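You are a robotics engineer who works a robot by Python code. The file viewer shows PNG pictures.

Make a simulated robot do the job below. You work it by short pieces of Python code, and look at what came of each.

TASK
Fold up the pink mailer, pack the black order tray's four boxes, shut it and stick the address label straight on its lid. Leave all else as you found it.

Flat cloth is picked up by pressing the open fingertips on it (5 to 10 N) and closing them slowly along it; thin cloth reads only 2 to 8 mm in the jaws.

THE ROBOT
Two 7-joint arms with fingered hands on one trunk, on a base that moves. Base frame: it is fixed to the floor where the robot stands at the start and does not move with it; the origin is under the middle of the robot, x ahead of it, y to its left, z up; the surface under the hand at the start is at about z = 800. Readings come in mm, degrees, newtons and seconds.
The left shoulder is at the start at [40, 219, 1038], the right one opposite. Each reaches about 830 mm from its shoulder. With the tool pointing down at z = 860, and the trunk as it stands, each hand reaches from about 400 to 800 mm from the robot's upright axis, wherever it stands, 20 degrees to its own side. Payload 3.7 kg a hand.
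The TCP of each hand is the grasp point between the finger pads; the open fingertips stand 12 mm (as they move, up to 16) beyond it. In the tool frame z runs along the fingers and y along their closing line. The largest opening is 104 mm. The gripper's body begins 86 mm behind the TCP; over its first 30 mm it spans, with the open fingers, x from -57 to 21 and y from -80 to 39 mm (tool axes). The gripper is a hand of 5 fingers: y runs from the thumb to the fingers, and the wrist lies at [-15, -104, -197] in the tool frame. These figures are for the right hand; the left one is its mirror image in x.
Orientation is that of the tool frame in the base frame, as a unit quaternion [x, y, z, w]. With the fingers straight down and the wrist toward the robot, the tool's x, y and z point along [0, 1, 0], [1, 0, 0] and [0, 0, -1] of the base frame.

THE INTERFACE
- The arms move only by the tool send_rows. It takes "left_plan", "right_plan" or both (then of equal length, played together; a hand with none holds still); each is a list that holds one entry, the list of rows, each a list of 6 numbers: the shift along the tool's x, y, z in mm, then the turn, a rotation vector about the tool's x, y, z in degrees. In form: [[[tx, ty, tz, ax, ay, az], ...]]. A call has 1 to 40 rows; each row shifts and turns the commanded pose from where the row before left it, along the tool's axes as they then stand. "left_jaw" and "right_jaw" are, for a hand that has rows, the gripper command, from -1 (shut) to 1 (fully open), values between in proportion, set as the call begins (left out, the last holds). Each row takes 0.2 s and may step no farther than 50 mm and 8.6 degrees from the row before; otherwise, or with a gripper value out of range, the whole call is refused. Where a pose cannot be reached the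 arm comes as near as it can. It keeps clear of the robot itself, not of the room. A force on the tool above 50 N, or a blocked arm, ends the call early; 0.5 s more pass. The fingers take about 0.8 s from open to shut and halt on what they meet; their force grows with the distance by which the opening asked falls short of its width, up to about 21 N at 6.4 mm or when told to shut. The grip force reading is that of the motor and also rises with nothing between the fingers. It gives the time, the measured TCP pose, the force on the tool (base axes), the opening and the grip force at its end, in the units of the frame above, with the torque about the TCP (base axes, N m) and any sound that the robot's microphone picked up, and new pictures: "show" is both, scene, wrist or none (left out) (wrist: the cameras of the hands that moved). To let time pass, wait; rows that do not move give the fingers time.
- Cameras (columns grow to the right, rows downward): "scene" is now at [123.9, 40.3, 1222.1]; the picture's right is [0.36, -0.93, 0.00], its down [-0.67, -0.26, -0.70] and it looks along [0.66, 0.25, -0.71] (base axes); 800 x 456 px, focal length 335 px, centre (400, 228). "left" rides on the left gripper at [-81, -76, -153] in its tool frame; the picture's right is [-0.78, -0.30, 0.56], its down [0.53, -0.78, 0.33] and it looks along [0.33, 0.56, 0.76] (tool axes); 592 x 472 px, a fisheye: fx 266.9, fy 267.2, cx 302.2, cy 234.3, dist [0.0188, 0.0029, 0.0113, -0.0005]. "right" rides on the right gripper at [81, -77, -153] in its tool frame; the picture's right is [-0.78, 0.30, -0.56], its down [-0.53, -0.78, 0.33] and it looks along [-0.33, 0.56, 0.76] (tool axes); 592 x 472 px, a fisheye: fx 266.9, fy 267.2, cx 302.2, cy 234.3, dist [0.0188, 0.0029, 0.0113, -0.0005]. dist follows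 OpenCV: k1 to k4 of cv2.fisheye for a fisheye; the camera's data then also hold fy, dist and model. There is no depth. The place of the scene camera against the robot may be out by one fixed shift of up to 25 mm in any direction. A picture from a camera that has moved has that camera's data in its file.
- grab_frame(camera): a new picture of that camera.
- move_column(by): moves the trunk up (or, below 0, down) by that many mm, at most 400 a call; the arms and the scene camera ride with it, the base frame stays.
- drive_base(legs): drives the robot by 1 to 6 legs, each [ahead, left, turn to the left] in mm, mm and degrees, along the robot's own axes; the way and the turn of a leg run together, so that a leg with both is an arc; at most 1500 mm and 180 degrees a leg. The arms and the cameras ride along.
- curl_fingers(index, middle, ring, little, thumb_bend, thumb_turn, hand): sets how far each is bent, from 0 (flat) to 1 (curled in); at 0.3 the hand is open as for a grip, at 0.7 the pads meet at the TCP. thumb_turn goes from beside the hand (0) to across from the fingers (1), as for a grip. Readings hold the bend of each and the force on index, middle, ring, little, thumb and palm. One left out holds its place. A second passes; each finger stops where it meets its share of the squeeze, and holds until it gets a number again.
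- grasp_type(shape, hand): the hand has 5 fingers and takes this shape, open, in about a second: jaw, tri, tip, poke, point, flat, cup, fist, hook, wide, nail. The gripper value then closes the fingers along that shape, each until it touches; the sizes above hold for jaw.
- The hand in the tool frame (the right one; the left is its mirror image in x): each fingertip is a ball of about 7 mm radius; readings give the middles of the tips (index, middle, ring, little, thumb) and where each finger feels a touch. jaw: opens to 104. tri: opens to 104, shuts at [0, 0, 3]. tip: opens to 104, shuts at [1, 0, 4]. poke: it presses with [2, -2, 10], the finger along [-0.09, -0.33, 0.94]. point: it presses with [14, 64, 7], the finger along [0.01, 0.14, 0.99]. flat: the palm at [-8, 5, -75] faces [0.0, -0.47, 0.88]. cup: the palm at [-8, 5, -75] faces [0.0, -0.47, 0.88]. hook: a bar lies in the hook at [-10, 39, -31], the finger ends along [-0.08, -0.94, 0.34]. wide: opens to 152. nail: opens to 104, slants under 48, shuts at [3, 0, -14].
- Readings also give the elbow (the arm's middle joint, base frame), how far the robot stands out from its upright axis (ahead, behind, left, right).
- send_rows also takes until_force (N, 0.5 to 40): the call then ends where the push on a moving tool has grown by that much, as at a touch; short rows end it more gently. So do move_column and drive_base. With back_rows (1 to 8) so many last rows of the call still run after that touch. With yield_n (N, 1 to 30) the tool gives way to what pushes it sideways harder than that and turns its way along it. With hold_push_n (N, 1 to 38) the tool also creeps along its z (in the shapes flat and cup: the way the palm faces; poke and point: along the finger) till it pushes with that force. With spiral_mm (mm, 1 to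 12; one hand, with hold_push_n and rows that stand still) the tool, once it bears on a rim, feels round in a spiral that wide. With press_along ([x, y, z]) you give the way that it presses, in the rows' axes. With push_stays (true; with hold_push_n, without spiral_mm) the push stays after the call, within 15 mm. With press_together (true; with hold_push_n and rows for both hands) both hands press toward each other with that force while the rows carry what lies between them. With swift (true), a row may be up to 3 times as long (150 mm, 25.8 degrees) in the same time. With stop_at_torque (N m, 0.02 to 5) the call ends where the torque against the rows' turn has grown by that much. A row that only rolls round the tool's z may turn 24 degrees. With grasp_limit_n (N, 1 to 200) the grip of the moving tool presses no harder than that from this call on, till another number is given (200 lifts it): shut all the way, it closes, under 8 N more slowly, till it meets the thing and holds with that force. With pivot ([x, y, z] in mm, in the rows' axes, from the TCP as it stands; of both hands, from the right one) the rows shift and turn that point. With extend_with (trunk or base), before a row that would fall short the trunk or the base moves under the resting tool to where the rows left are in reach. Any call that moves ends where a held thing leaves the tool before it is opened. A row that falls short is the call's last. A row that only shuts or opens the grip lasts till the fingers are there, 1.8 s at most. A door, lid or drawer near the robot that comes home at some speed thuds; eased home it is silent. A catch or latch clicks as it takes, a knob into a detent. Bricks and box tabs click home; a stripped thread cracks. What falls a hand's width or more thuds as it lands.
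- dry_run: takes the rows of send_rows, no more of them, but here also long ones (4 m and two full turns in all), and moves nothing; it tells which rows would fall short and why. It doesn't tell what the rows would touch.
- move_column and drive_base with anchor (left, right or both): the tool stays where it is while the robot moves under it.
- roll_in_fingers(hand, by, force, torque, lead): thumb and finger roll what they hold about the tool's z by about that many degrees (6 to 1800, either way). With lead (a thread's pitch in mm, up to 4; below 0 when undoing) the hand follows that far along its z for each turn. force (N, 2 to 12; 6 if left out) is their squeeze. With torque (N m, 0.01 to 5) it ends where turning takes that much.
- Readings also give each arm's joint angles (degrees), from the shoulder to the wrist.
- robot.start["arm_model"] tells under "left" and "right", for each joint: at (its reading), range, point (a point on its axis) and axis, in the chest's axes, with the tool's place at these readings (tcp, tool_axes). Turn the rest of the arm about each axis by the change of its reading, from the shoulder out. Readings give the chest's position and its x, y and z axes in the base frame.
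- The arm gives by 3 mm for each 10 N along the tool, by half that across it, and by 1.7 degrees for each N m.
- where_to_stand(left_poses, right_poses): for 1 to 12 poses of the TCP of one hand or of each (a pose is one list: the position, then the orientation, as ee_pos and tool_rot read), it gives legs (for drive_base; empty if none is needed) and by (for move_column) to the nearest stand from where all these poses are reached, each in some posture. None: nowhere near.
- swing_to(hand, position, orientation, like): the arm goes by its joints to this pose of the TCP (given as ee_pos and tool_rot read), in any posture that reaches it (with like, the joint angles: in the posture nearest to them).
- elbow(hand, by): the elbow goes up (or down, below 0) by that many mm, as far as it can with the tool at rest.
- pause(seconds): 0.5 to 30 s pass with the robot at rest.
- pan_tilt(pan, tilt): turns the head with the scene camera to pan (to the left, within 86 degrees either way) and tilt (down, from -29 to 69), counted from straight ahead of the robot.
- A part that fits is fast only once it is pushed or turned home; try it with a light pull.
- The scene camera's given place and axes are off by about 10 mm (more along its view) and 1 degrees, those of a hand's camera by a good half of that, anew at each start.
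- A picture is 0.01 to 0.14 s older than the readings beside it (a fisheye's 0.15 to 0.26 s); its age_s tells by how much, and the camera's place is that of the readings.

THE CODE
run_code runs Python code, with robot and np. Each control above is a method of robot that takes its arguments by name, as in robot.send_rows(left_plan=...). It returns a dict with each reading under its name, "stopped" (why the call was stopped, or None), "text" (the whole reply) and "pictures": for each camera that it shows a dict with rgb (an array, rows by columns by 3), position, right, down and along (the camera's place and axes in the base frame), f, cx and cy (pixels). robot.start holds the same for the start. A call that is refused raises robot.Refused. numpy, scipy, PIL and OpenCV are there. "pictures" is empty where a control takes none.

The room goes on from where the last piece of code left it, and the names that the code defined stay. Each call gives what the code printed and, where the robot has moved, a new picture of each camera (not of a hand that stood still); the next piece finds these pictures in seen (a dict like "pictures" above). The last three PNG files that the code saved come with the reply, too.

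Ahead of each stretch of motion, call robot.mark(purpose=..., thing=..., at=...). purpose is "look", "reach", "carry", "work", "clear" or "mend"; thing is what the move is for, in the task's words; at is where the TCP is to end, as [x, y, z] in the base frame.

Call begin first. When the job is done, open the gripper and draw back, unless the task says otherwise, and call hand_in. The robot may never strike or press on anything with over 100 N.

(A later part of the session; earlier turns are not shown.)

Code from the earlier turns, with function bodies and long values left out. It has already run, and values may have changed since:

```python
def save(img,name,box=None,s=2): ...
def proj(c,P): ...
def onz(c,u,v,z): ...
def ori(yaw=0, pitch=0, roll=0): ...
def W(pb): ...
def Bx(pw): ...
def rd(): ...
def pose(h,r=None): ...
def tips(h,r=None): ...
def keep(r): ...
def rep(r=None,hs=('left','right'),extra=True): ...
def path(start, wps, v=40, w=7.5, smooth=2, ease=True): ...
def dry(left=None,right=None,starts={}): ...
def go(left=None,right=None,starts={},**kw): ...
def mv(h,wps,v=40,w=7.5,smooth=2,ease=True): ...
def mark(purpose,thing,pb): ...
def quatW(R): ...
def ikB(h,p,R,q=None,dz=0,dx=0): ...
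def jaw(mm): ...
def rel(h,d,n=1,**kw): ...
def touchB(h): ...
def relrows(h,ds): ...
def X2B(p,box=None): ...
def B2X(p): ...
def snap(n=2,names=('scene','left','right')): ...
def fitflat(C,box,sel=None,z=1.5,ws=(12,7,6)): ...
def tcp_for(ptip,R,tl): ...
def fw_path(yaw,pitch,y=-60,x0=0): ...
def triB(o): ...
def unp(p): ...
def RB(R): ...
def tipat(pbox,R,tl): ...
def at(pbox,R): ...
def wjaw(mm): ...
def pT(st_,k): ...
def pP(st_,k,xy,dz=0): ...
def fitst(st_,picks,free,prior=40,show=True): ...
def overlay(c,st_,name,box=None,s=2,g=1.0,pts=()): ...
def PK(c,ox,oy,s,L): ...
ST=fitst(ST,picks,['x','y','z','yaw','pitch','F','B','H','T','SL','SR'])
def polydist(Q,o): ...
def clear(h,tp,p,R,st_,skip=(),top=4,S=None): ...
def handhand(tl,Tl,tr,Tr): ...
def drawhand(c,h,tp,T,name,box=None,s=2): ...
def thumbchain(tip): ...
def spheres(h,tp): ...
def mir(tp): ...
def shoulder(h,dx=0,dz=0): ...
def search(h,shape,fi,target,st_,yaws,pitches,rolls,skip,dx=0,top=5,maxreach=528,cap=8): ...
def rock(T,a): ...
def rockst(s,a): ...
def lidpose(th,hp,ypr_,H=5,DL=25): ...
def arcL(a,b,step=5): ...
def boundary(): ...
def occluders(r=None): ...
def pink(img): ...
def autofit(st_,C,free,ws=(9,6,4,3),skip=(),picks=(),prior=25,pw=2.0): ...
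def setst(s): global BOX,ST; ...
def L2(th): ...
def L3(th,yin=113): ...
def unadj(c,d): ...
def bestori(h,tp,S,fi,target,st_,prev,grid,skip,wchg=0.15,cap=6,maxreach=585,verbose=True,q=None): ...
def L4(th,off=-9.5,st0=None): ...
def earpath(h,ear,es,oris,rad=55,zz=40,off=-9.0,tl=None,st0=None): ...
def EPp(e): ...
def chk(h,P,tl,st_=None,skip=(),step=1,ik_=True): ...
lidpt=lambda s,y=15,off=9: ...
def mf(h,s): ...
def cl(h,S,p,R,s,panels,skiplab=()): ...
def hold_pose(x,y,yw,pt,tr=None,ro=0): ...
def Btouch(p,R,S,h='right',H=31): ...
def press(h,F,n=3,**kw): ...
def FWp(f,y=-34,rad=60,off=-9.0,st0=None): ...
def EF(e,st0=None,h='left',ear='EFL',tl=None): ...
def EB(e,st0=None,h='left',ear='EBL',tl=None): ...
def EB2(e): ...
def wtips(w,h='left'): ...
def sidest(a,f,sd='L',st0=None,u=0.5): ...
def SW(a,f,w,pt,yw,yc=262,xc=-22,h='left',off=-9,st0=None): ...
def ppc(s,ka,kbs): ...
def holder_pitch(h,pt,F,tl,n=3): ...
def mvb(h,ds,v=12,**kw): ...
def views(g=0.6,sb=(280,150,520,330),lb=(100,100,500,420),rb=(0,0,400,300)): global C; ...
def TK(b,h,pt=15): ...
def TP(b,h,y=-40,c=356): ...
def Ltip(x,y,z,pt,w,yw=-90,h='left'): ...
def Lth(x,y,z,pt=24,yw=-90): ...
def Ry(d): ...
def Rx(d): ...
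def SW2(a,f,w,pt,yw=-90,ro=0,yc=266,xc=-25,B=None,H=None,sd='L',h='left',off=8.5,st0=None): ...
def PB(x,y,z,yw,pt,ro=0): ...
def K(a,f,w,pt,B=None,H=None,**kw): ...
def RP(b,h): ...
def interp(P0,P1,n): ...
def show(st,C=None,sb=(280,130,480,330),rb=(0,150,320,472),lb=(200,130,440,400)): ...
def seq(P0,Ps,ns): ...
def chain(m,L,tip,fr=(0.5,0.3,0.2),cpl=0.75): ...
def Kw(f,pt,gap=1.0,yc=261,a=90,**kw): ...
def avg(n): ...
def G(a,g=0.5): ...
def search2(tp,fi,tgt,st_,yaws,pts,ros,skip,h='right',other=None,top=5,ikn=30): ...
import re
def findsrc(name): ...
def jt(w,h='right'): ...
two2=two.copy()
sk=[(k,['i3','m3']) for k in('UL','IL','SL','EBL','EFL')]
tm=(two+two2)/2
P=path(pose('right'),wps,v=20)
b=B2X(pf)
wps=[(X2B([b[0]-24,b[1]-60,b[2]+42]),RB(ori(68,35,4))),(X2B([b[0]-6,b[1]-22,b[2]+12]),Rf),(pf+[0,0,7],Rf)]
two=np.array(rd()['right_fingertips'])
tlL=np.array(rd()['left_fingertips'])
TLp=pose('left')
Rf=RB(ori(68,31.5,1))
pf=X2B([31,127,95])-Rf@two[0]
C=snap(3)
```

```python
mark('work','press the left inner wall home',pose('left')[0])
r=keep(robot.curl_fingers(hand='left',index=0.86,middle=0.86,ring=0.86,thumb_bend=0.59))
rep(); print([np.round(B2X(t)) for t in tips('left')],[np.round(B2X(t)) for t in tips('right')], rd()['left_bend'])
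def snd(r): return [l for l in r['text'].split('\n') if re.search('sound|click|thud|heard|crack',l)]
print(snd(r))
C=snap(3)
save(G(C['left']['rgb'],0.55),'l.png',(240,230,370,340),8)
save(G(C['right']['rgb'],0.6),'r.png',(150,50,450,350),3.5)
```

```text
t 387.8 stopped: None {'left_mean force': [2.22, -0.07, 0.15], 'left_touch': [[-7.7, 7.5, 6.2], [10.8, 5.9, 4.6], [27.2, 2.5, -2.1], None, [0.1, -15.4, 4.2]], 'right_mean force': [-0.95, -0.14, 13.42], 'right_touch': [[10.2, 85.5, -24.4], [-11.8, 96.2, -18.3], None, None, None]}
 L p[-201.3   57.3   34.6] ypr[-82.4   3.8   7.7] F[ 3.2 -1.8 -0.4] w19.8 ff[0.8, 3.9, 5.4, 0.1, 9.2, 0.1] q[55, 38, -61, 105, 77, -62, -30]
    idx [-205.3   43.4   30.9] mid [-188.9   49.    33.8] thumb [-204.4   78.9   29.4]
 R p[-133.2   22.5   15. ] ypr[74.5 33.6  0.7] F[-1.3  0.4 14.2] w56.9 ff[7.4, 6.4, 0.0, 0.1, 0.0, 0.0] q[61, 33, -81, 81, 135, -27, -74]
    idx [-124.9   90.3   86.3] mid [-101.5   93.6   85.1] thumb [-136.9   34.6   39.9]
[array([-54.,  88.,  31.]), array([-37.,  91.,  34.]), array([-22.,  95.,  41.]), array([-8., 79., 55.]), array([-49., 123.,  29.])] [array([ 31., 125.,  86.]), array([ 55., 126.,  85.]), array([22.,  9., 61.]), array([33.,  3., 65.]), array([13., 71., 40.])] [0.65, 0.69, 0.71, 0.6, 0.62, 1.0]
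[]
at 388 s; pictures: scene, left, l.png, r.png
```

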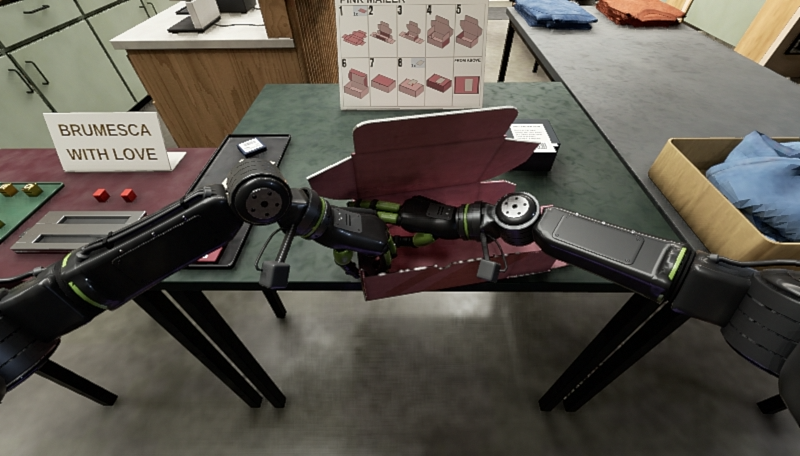

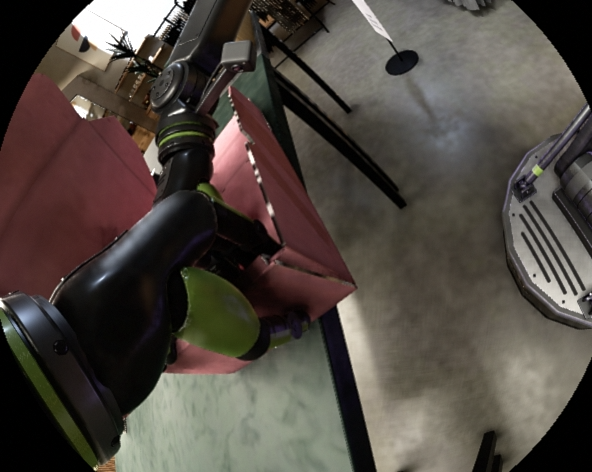

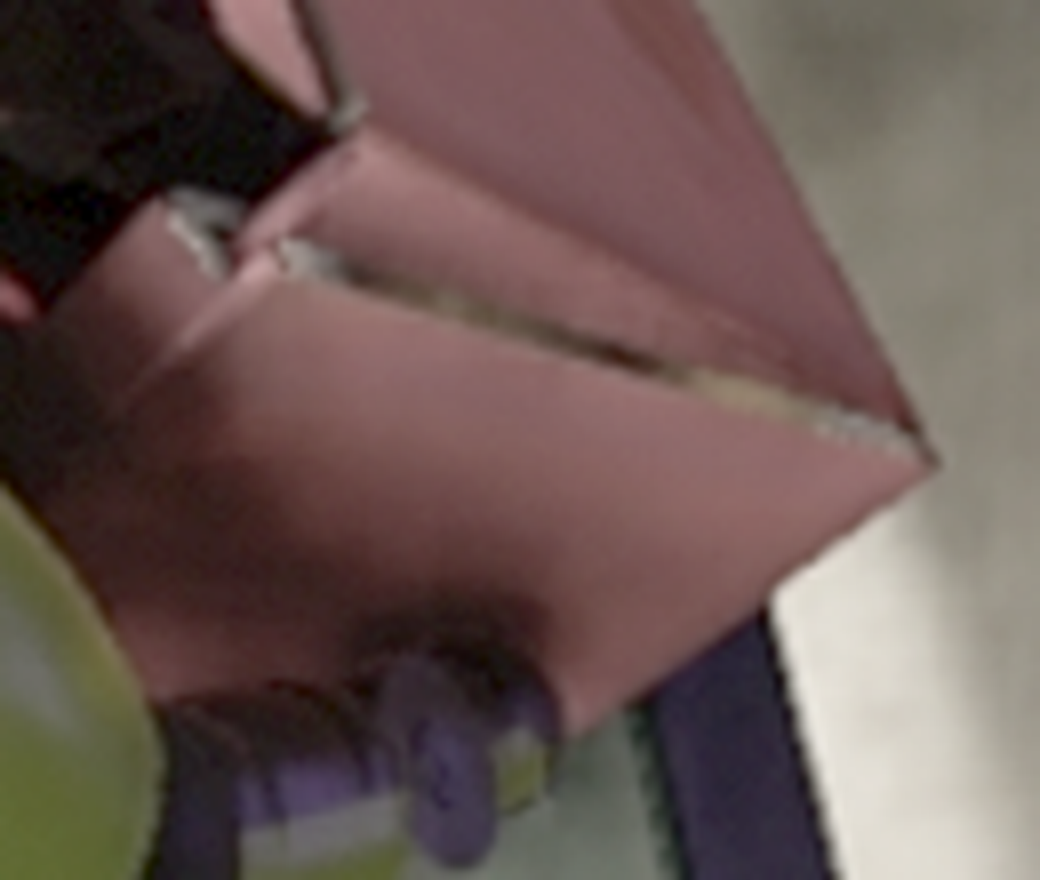

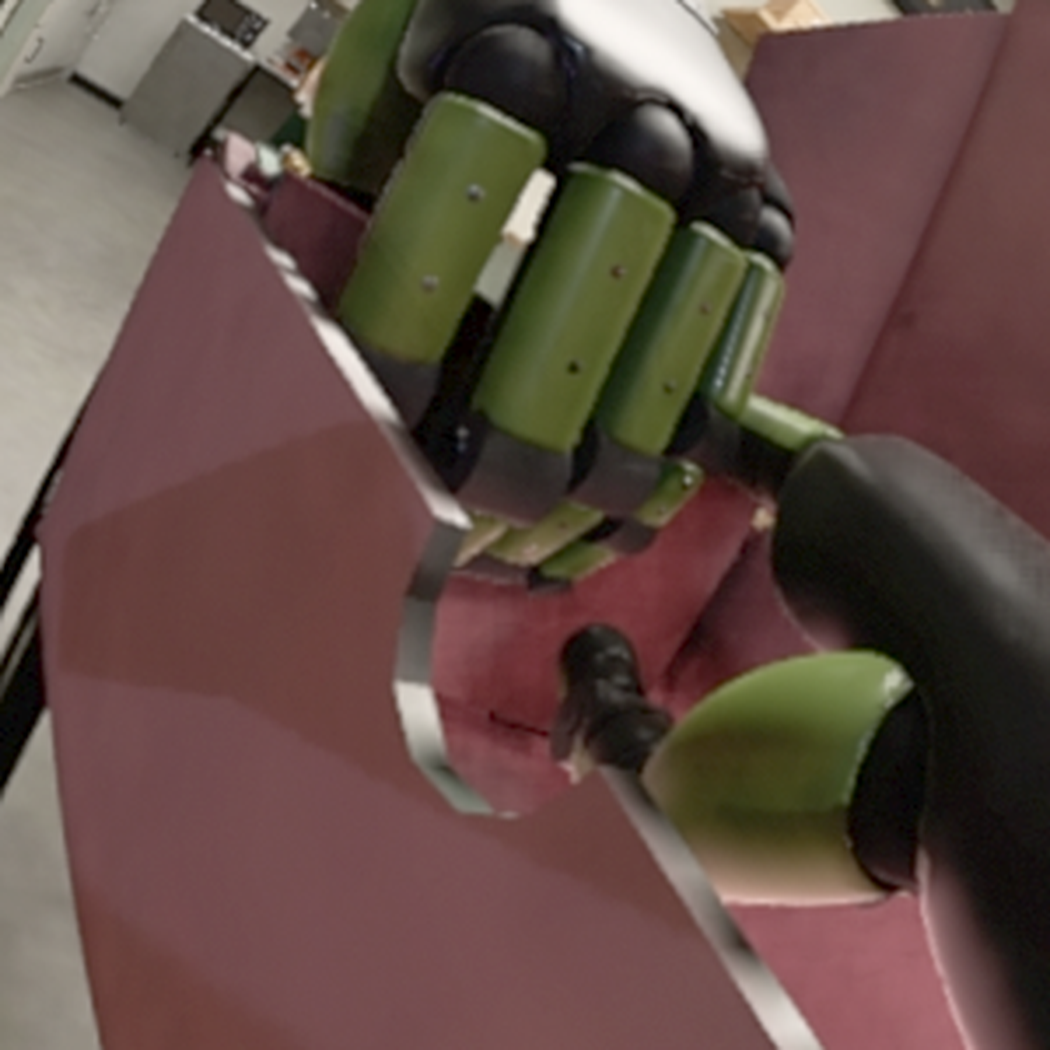

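```python
r=keep(robot.send_rows(left_plan=[[[0.]*6]*4],left_jaw=-1))
rep(); print([np.round(B2X(t)) for t in tips('left')],[np.round(B2X(t)) for t in tips('right')], rd()['left_bend'],rd()['left_finger_force'])
print(snd(r))
C=snap(3)
save(G(C['left']['rgb'],0.55),'l.png',(240,220,370,330),8)
save(G(C['right']['rgb'],0.6),'r.png',(150,50,450,350),3.5)
```

```text
t 389.3 stopped: None {'left_mean force': [2.27, 0.68, -0.06], 'left_touch': [[-9.4, 6.0, 4.5], [9.9, 4.0, 3.3], [26.4, 1.4, -0.4], None, [-1.0, -10.9, 3.2]], 'right_mean force': [-0.63, -0.23, 14.84], 'right_touch': [[10.0, 84.7, -25.4], [-12.2, 95.5, -16.5], None, None, None]}
 L p[-200.7   58.2   34. ] ypr[-81.7   3.8   7.9] F[ 3.   1.4 -0.5] w8.7 ff[12.8, 4.7, 0.8, 0.0, 18.9, 0.1] q[55, 38, -61, 105, 76, -62, -29]
    idx [-206.5   47.3   29.4] mid [-189.6   50.1   32.8] thumb [-203.1   73.2   29.8]
 R p[-132.9   24.7   16.9] ypr[74.3 33.6  0.7] F[-0.2  0.9 14.9] w55.1 ff[7.2, 6.3, 0.0, 0.0, 0.1, 0.0] q[60, 33, -81, 81, 135, -27, -74]
    idx [-124.6   91.2   85.8] mid [-101.2   94.4   87. ] thumb [-136.5   36.9   41.8]
[array([-55.,  92.,  29.]), array([-38.,  93.,  33.]), array([-22.,  95.,  39.]), array([-7., 96., 53.]), array([-49., 117.,  30.])] [array([ 31., 126.,  86.]), array([ 55., 127.,  87.]), array([23., 12., 63.]), array([33.,  5., 67.]), array([14., 74., 42.])] [0.67, 0.69, 0.7, 0.71, 0.64, 1.0] 21.4
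[]
at 389 s; pictures: scene, left, l.png, r.png
```

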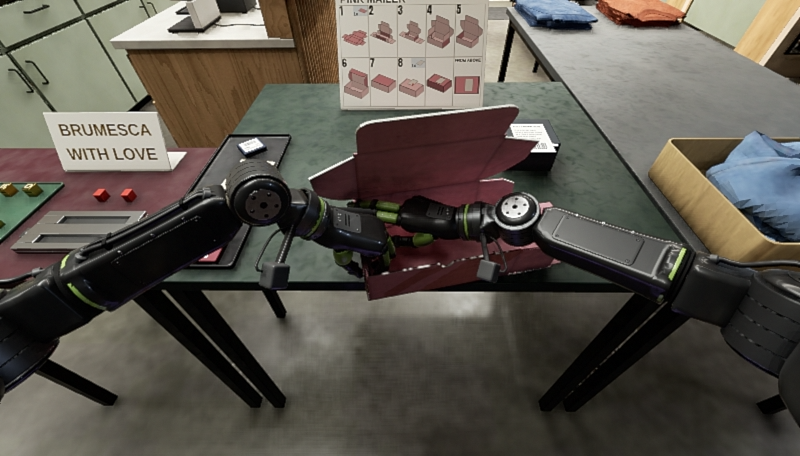

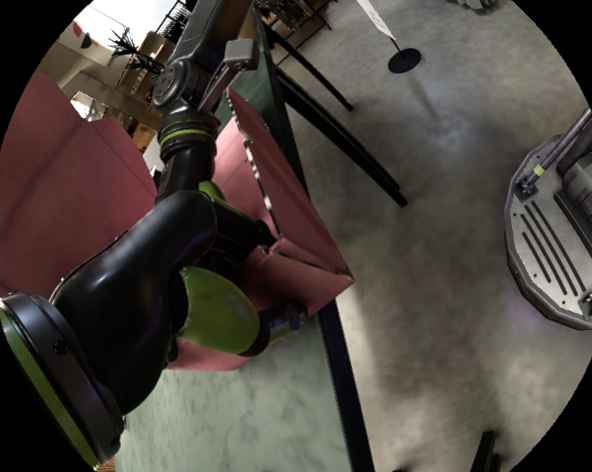

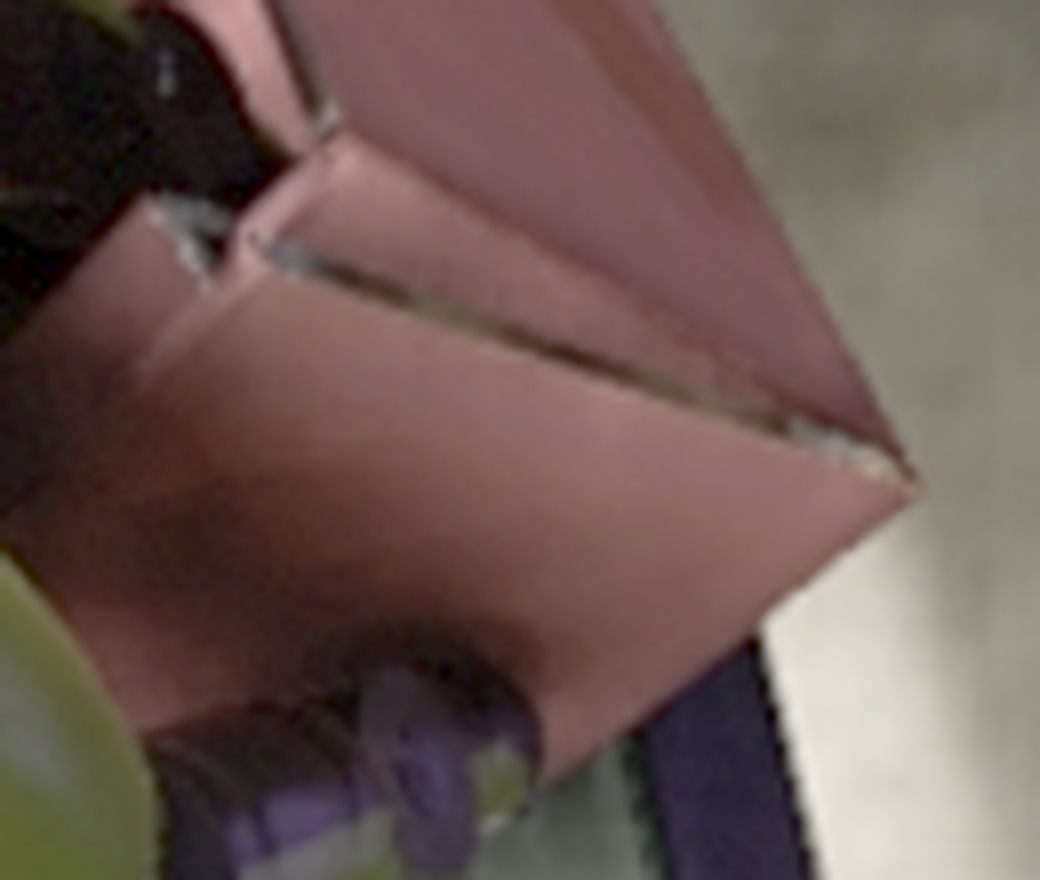

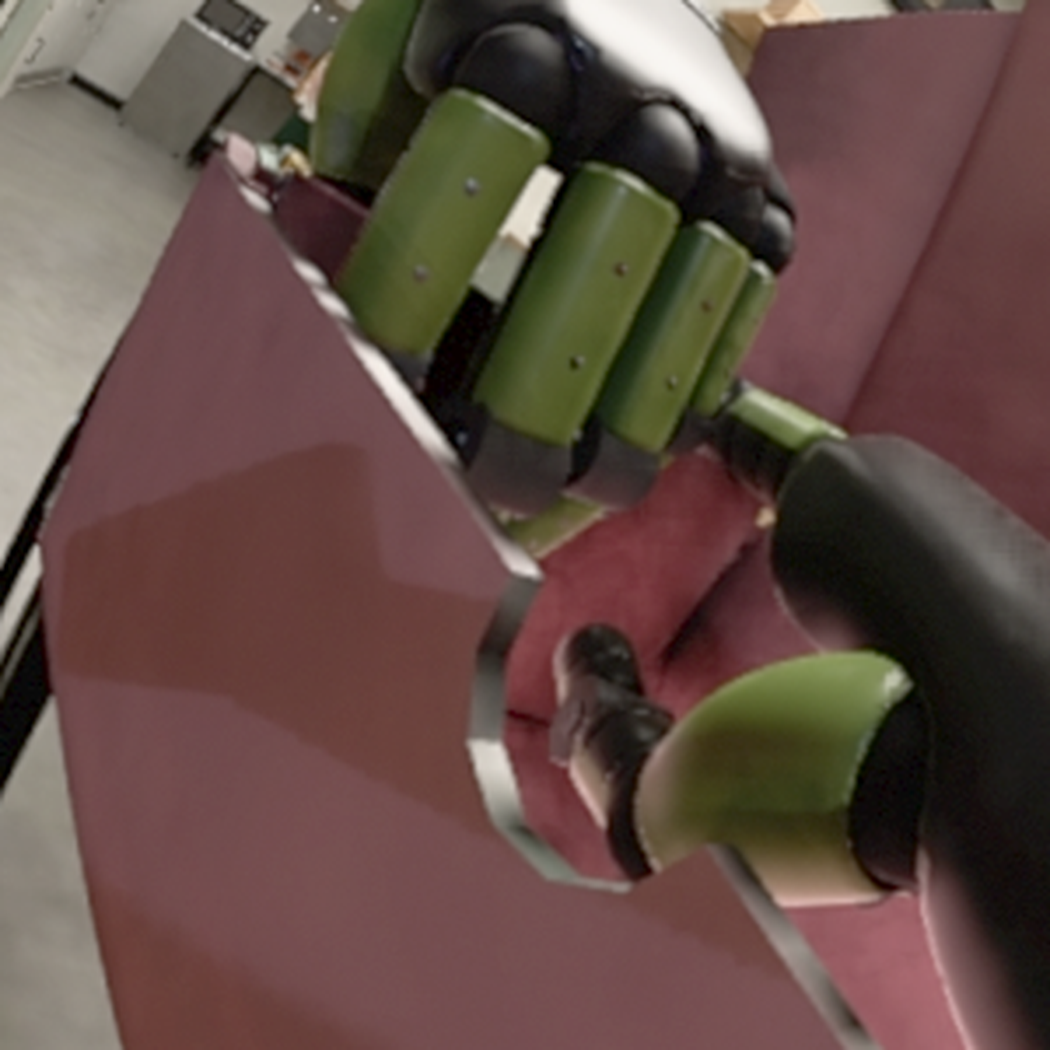

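```python
print([k for k in r.keys() if not k.startswith(('left','right'))])
mark('work','press the top of the left side wall down',pose('right')[0])
r=press('right',28,n=5)
rep(); print([np.round(B2X(t)) for t in tips('left')],[np.round(B2X(t)) for t in tips('right')], rd()['right_bend'])
print(snd(r),[k for k in r.keys() if not k.startswith(('left','right'))])
C=snap(3)
save(G(C['left']['rgb'],0.55),'l.png',(240,220,370,330),8)
save(G(C['right']['rgb'],0.6),'r.png',(150,50,450,350),3.5)
```

```text
['stopped', 'text', 'clock', 'trunk travel left (down, up)', 'robot x, y, heading', 'stands out', 'chest position', 'chest axes', 'head pan, tilt', 'pictures']
t 390.8 stopped: None {'left_mean force': [2.74, 1.09, -0.23], 'left_touch': [[-4.8, 5.7, 3.6], [10.5, 3.9, 3.7], [27.4, 2.4, -0.9], None, [0.3, -10.6, 3.9]], 'right_mean force': [-0.76, -0.12, 18.69], 'right_touch': [[10.8, 88.0, -33.2], [-11.0, 99.8, -25.4], None, None, None]}
 L p[-202.7   59.2   33.6] ypr[-82.1   3.7   7.7] F[ 2.4  1.2 -0.7] w7.9 ff[11.2, 5.1, 0.6, 0.0, 18.2, 0.0] q[55, 38, -61, 105, 77, -62, -30]
    idx [-205.1   48.4   29.6] mid [-189.5   52.1   32.2] thumb [-204.9   74.1   29.7]
 R p[-132.6   24.     6.3] ypr[74.3 34.2  0.6] F[ 0.4  1.  18.9] w62.8 ff[9.3, 9.1, 0.0, 0.0, 0.0, 0.1] q[58, 33, -78, 80, 135, -28, -77]
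    idx [-125.3   90.6   87. ] mid [-100.2   94.9   85.9] thumb [-136.4   35.9   31.4]
[array([-53.,  93.,  30.]), array([-37.,  95.,  32.]), array([-24.,  96.,  38.]), array([-9., 97., 53.]), array([-50., 118.,  30.])] [array([ 31., 126.,  87.]), array([ 56., 127.,  86.]), array([22., 10., 52.]), array([33.,  3., 56.]), array([14., 72., 31.])] [0.0, 0.0, 1.0, 1.0, 0.9, 1.0]
[] ['stopped', 'text', 'clock', 'trunk travel left (down, up)', 'robot x, y, heading', 'stands out', 'chest position', 'chest axes', 'head pan, tilt', 'pictures']
at 391 s; pictures: scene, right, l.png, r.png
```

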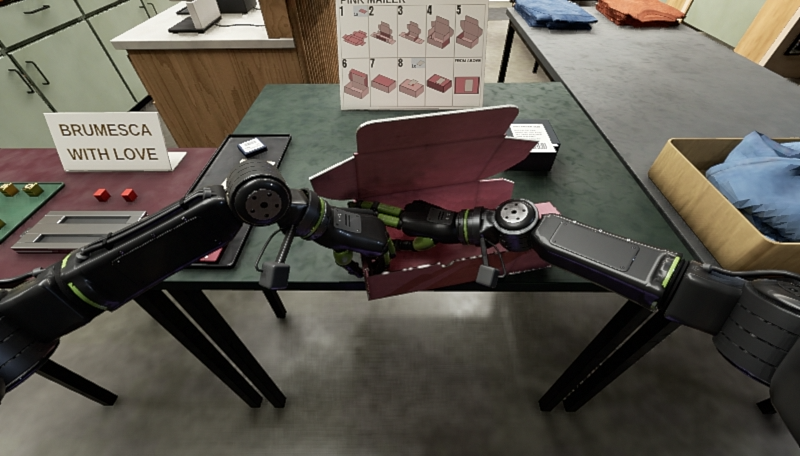

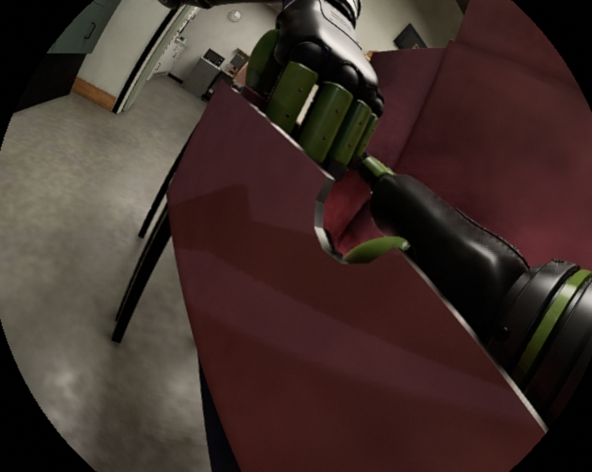

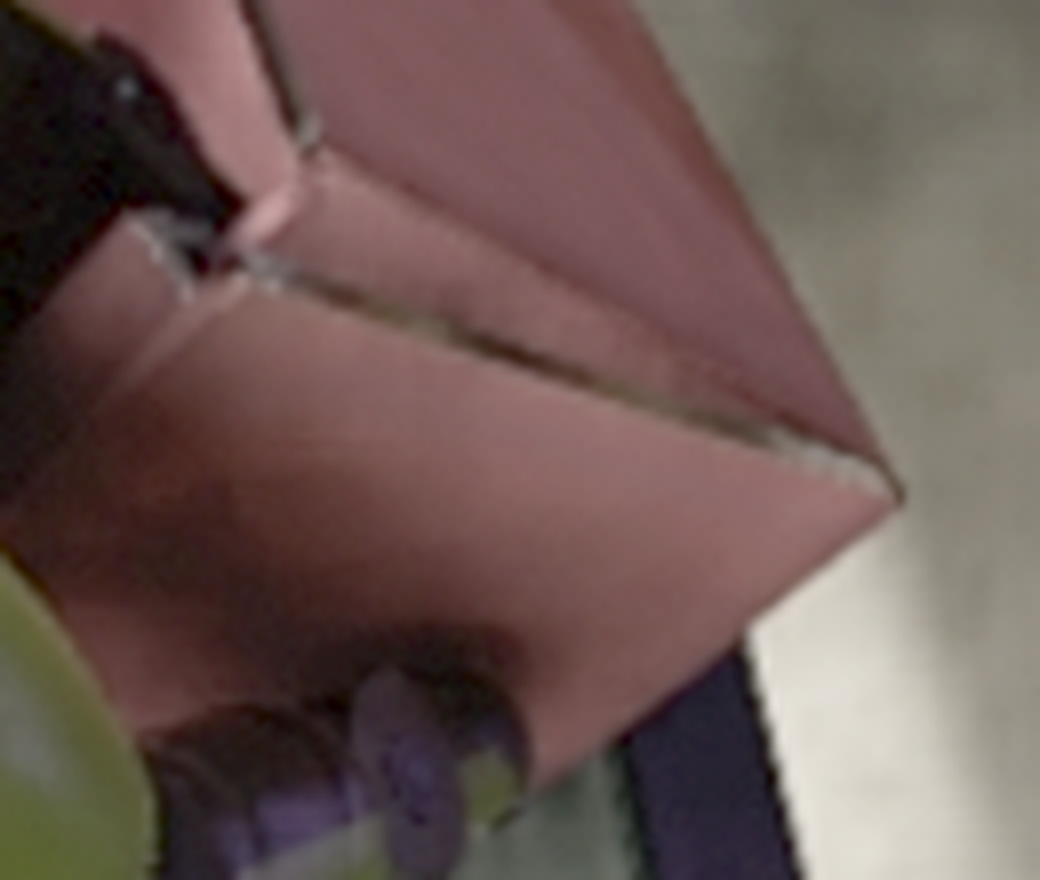

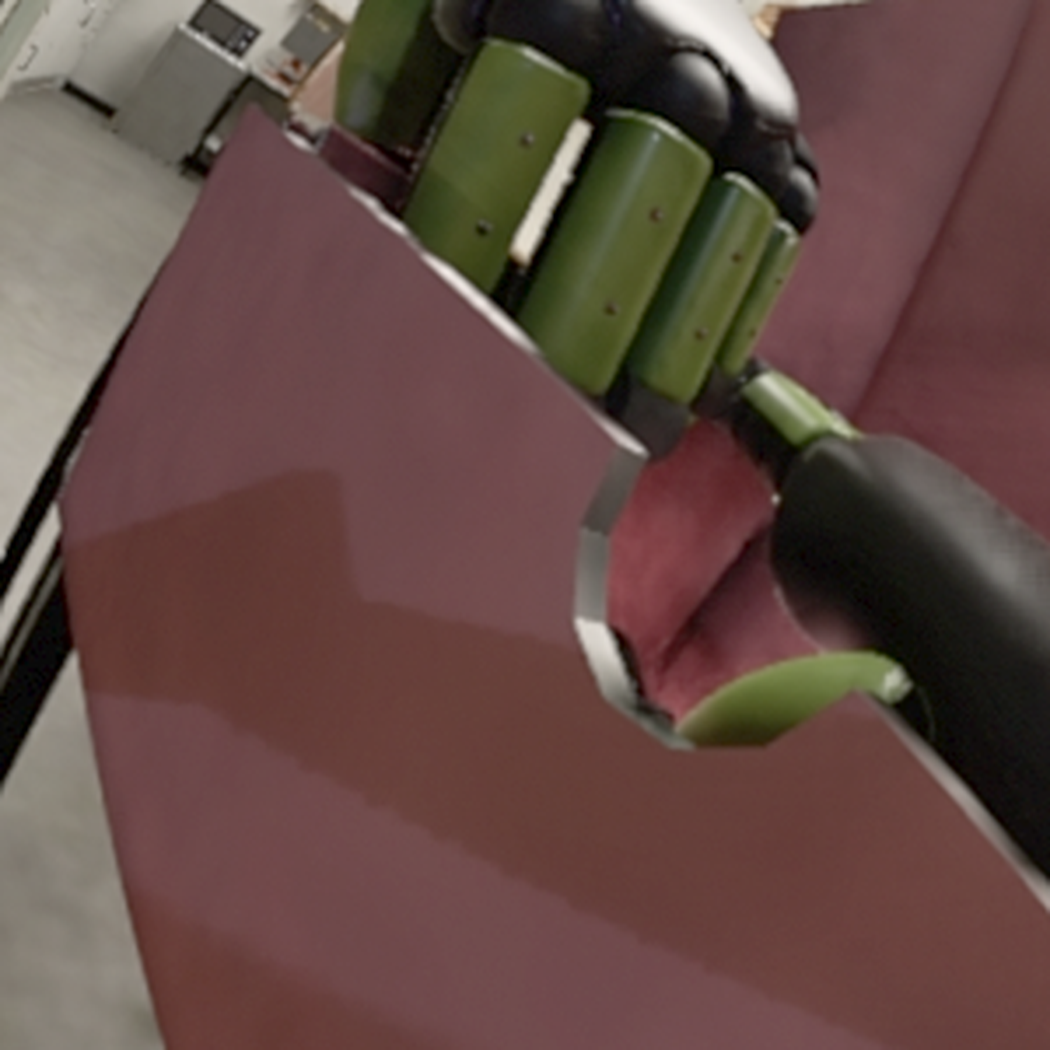

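```python
r=press('right',2,n=7)
rep(); print([np.round(B2X(t)) for t in tips('left')],[np.round(B2X(t)) for t in tips('right')], rd()['left_fingertips'])
print(snd(r),[k for k in r.keys() if not k.startswith(('left','right'))])
C=snap(3)
save(G(C['left']['rgb'],0.55),'l.png',(240,220,370,330),8)
save(G(C['right']['rgb'],0.6),'r.png',(230,130,400,300),6)
```

```text
t 392.7 stopped: None {'left_mean force': [2.44, 0.53, -0.03], 'left_touch': [[-8.0, 5.5, 3.4], [9.8, 4.0, 2.8], [26.9, 2.1, -1.3], None, [-1.0, -10.9, 3.3]], 'right_mean force': [-0.76, -0.02, 11.56], 'right_touch': [[9.7, 81.6, -23.1], [-12.6, 93.4, -14.7], None, None, None]}
 L p[-200.1   58.5   35.1] ypr[-81.9   3.8   7.9] F[ 2.8 -0.1 -0.1] w7.9 ff[12.7, 5.1, 0.6, 0.1, 17.9, 0.0] q[55, 38, -61, 105, 76, -62, -29]
    idx [-205.3   47.6   30.5] mid [-189.2   50.8   34. ] thumb [-202.6   73.6   31.2]
 R p[-133.3   24.4   19.1] ypr[74.4 32.8  0.6] F[-1.1  2.5 11. ] w52.8 ff[5.9, 4.5, 0.0, 0.1, 0.1, 0.0] q[62, 34, -81, 82, 133, -26, -72]
    idx [-124.1   90.5   84.1] mid [-100.1   94.4   83.9] thumb [-136.9   36.9   43.9]
[array([-54.,  92.,  30.]), array([-37.,  93.,  34.]), array([-21.,  95.,  40.]), array([-7., 96., 55.]), array([-48., 117.,  31.])] [array([ 32., 125.,  84.]), array([ 56., 127.,  84.]), array([22., 12., 66.]), array([33.,  5., 70.]), array([13., 74., 44.])] [[-7.2, 9.8, 4.3], [9.5, 9.0, 3.0], [26.3, 7.8, -0.6], [42.7, 7.7, -13.2], [-0.9, -15.5, 2.8]]
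[] ['stopped', 'text', 'clock', 'trunk travel left (down, up)', 'robot x, y, heading', 'stands out', 'chest position', 'chest axes', 'head pan, tilt', 'pictures']
at 393 s; pictures: scene, right, l.png, r.png
```

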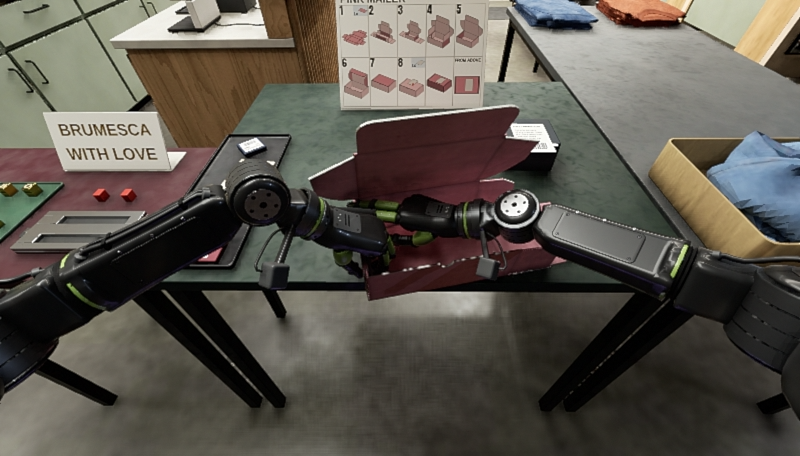

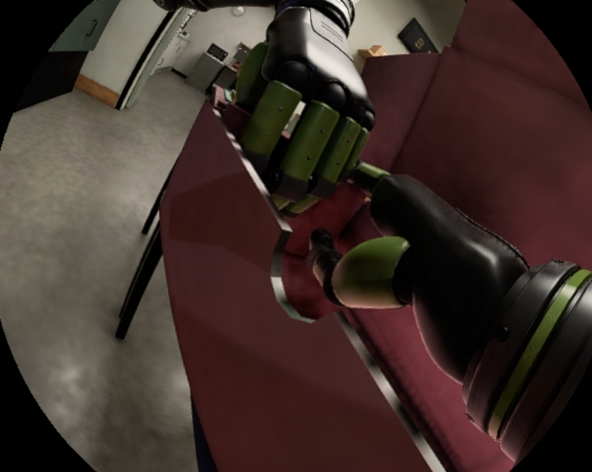

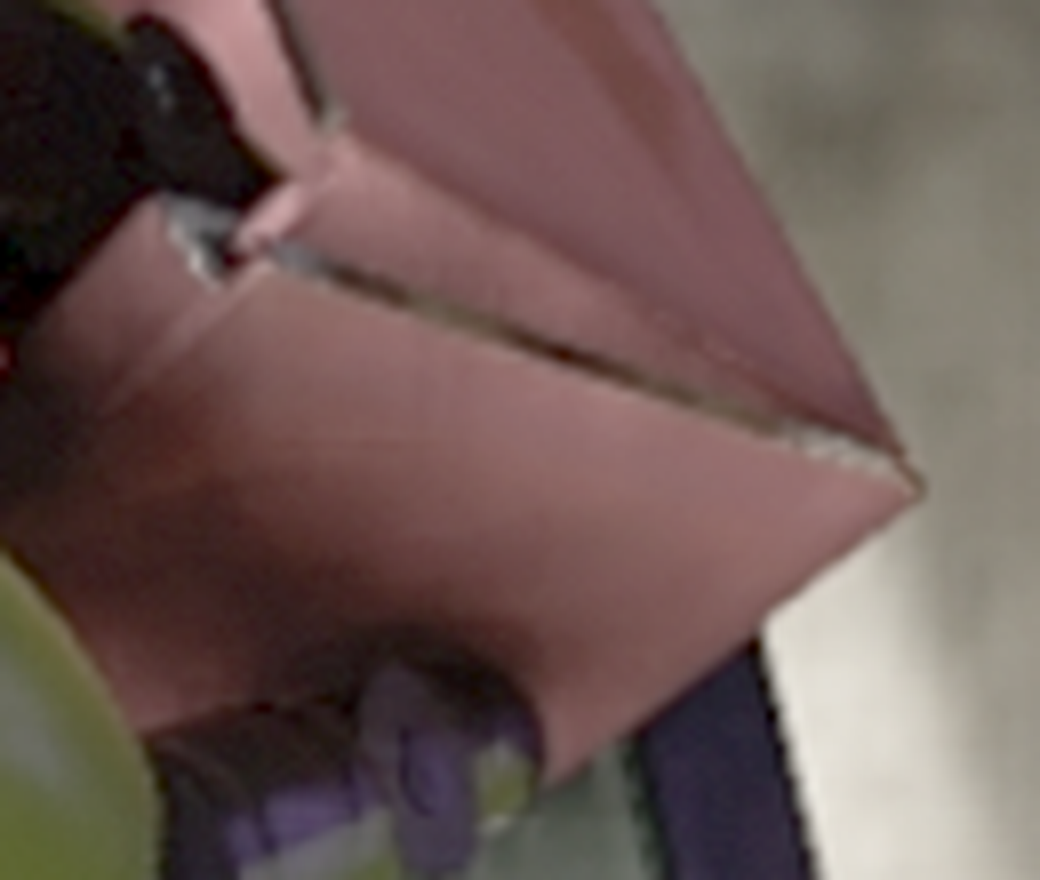

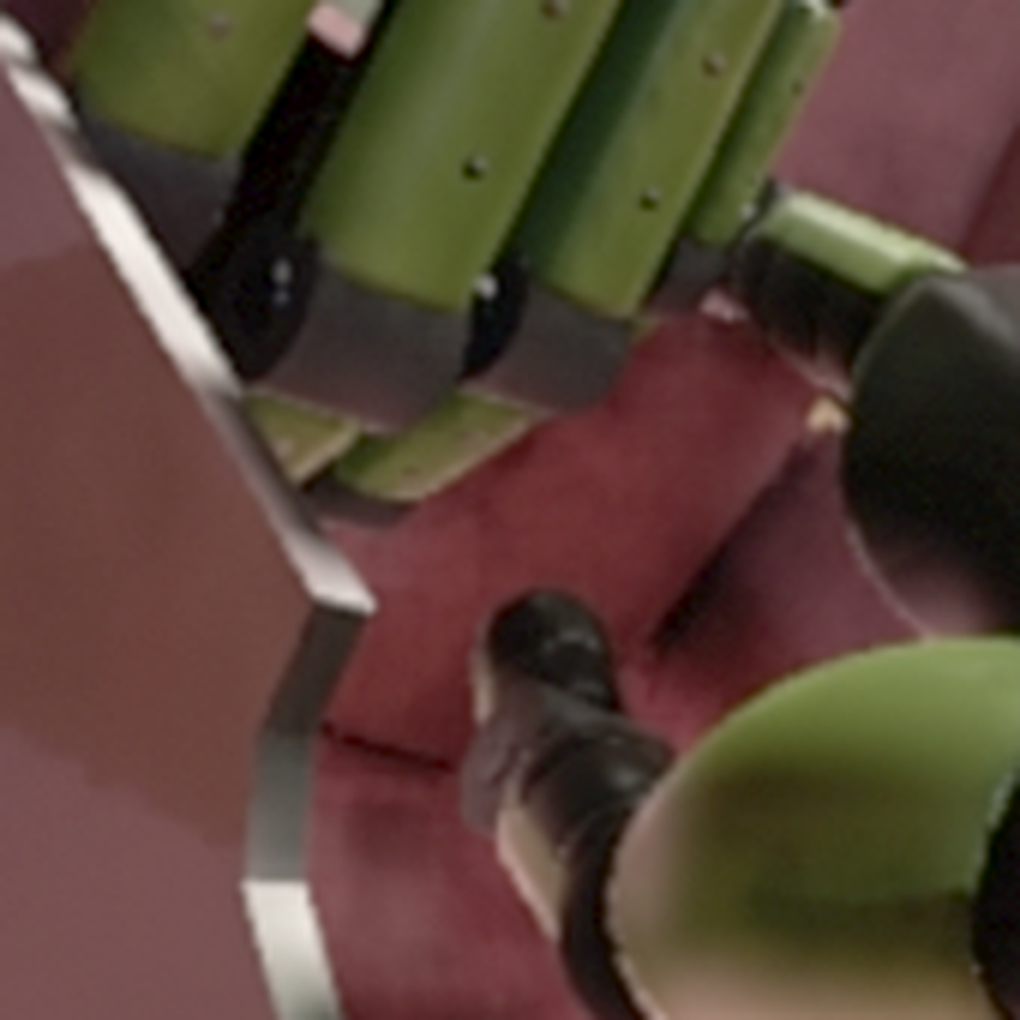

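```python
r=rel('right',[0,0,16],n=2)
rep(); print([np.round(B2X(t)) for t in tips('left')],[np.round(B2X(t)) for t in tips('right')], rd()['left_fingertips'])
print(snd(r),[k for k in r.keys() if not k.startswith(('left','right'))])
C=snap(4)
save(G(C['left']['rgb'],0.55),'l.png',(240,220,370,330),8)
save(G(C['right']['rgb'],0.6),'r.png',(200,130,400,330),5)
save(G(C['scene']['rgb'],0.6),'s.png',(300,90,600,320),3.5)
```

```text
t 393.6 stopped: None {'left_touch': [[-7.4, 5.1, 3.5], [10.1, 3.1, 3.9], None, None, [-0.4, -11.0, 4.2]]}
 L p[-201.1   57.7   36. ] ypr[-81.9   3.8   7.8] F[ 1.5 -0.5 -0.1] w8.4 ff[9.2, 4.2, 0.2, 0.0, 13.7, 0.0] q[55, 38, -61, 105, 76, -62, -29]
    idx [-206.    47.3   31.2] mid [-190.7   50.8   35.3] thumb [-203.6   72.7   32.1]
 R p[-133.1   21.7   27.8] ypr[74.5 31.7  0.9] F[0.4 0.4 0. ] w55.3 ff[0.1, 0.0, 0.1, 0.0, 0.0, 0.1] q[64, 34, -83, 84, 131, -26, -68]
    idx [-126.7   90.8   94.9] mid [-101.9   95.3   95. ] thumb [-136.5   34.6   52.4]
[array([-54.,  92.,  31.]), array([-39.,  93.,  35.]), array([-21.,  94.,  41.]), array([-8., 96., 55.]), array([-49., 117.,  32.])] [array([ 29., 126.,  95.]), array([ 54., 128.,  95.]), array([23., 10., 75.]), array([34.,  3., 79.]), array([13., 71., 52.])] [[-6.9, 9.3, 4.5], [9.2, 8.1, 2.5], [27.6, 8.5, -1.0], [42.7, 7.7, -13.2], [-0.9, -15.5, 2.8]]
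[] ['stopped', 'text', 'clock', 'trunk travel left (down, up)', 'robot x, y, heading', 'stands out', 'chest position', 'chest axes', 'head pan, tilt', 'pictures']
at 394 s; pictures: scene, right, l.png, r.png, s.png
```

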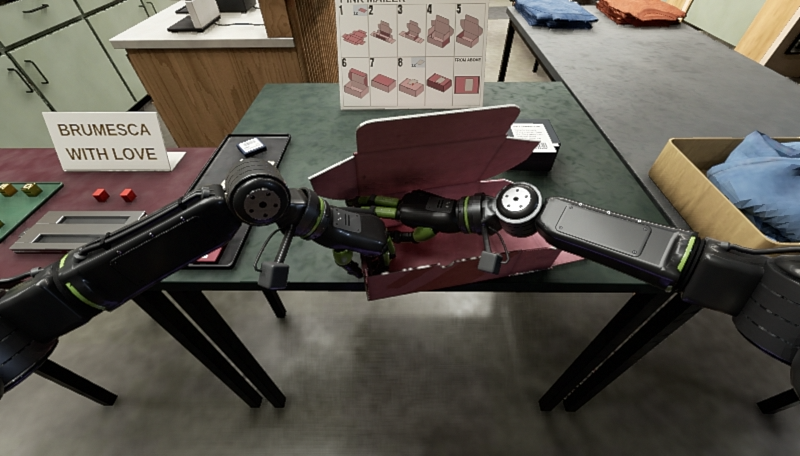

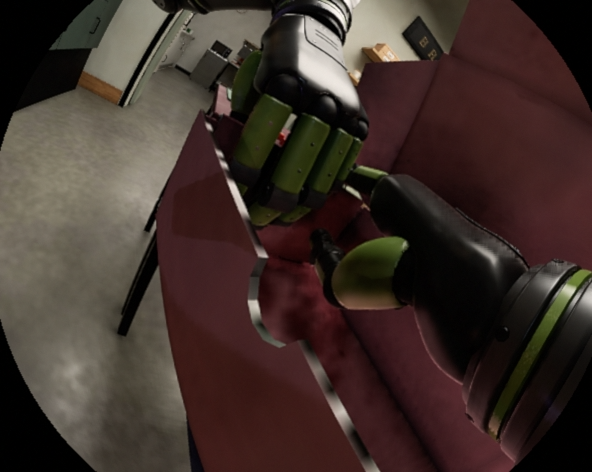

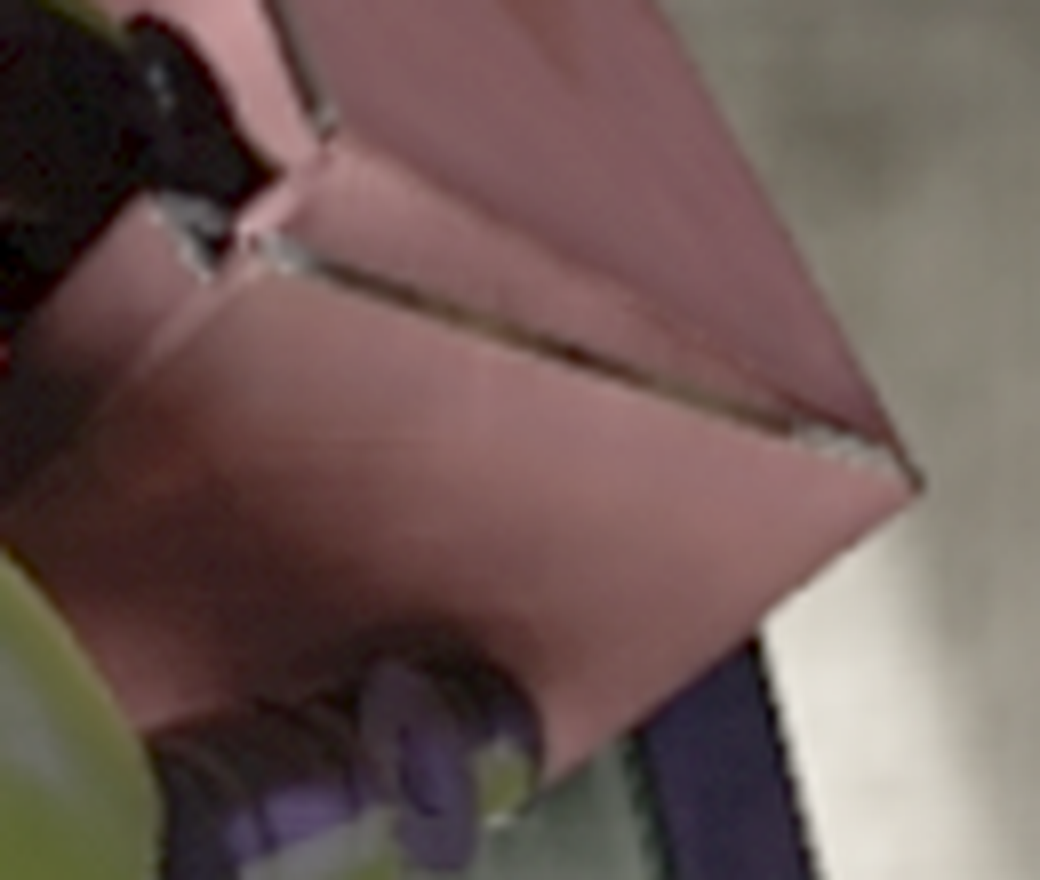

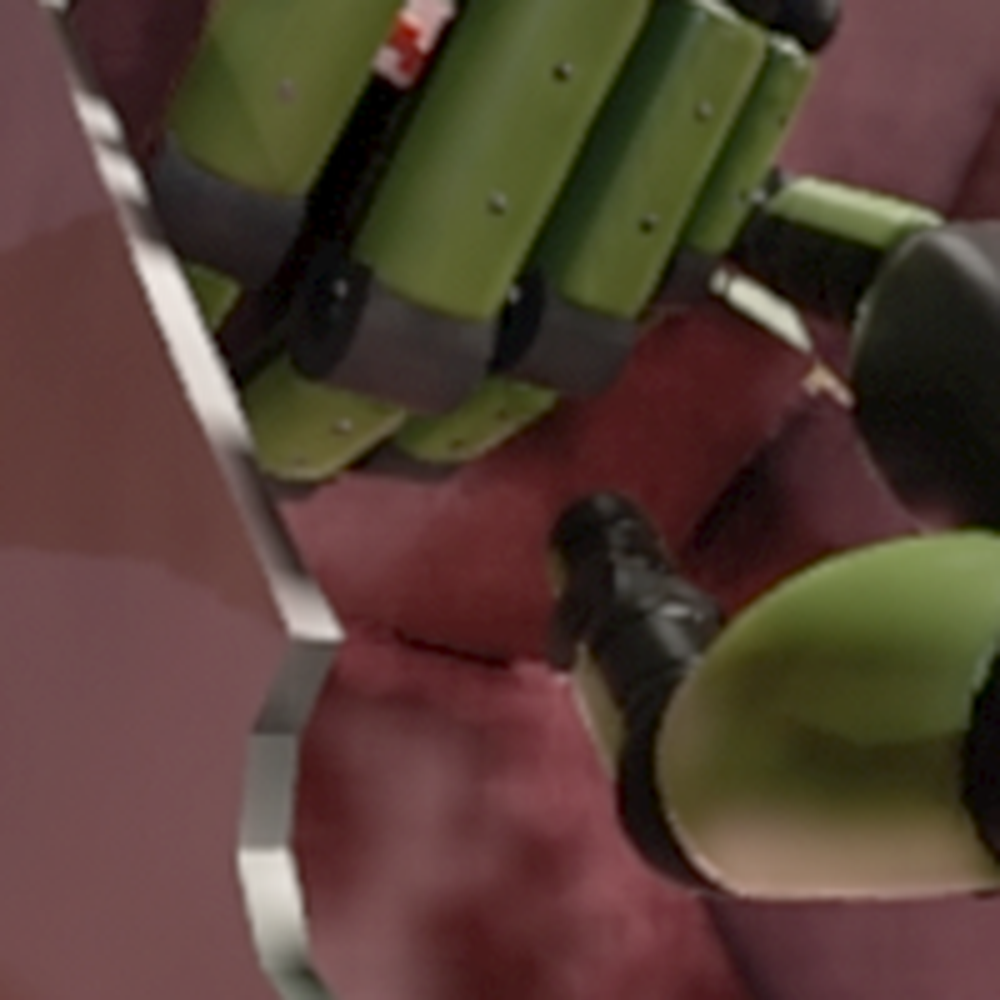

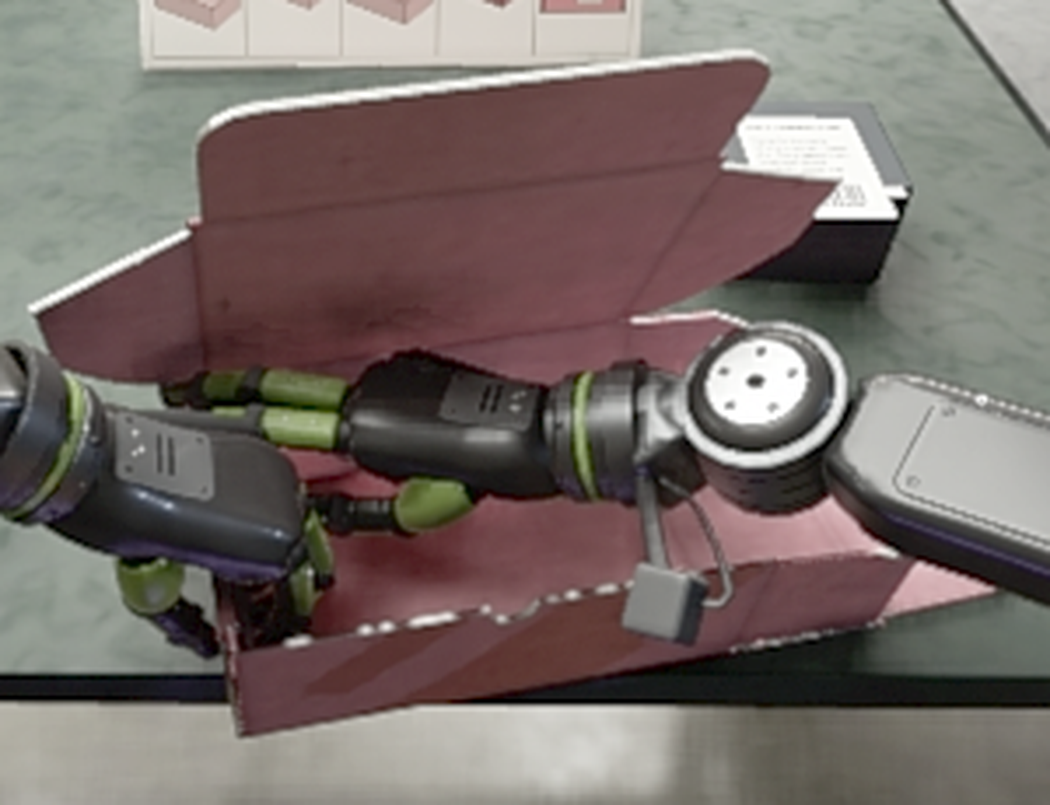

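```python
pk=PK(C['scene'],300,90,3.5,[('F',(-80,121),(243,735)),('F',(-158.8,121),(236,650)),('F',(-80,-121),(733,652)),('EFR',(-83.3,-194),(885,622)),('H',(313.3,113),(194,222)),('H',(313.3,-113),(724,160)),('B',(159.3,-121),(633,320)),('DL',(284.5,182.8),(32,310)),('DR',(284.5,-182.8),(838,183))])
s5=fitst(dict(ST,yaw=12,UL=70,IL=108,SL=90),pk,['x','y','yaw','F','B','H'])
setst(s5)
print([np.round(B2X(t),1) for t in tips('left')])
cr2=dict(C['right'],rgb=G(C['right']['rgb'],0.6))
pts=[X2B([x,y,3.2]) for x in(26,58) for y in (116,119)]
for q in pts: print(np.round((proj(C['right'],W(q))-[200,130])*5))
for uv in [(395,632),(510,665),(690,560),(810,365),(845,400)]:
    q=B2X(Bx(onz(C['right'],200+uv[0]/5,130+uv[1]/5,799.6+3.2))); print(uv,np.round(q,1))
overlay(cr2,ST,'r.png',(200,130,400,330),5)
```

```text
{'x': -132.3, 'y': -44.7, 'yaw': 11.9, 'F': 84.6, 'B': 78.2, 'H': 39.9} res [0.9 0.6 0.2 3.9 0.8 0.6 2.8 0.7 3. ]
[array([-53.2, 105.2,  31.2]), array([-37.5, 105.4,  35.3]), array([-19.8, 104.1,  41.3]), array([ -6.4, 104.8,  55.3]), array([-45.6, 129.6,  32.1])]
[379. 636.]
[373. 624.]
[500. 665.]
[494. 654.]
(395, 632) [ 31.  118.2   3.2]
(510, 665) [ 61.5 116.9   3.2]
(690, 560) [183.1 185.7   3.2]
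(810, 365) [621.5 521.3   3.2]
(845, 400) [633.2 487.9   3.2]
at 394 s; pictures: r.png
```

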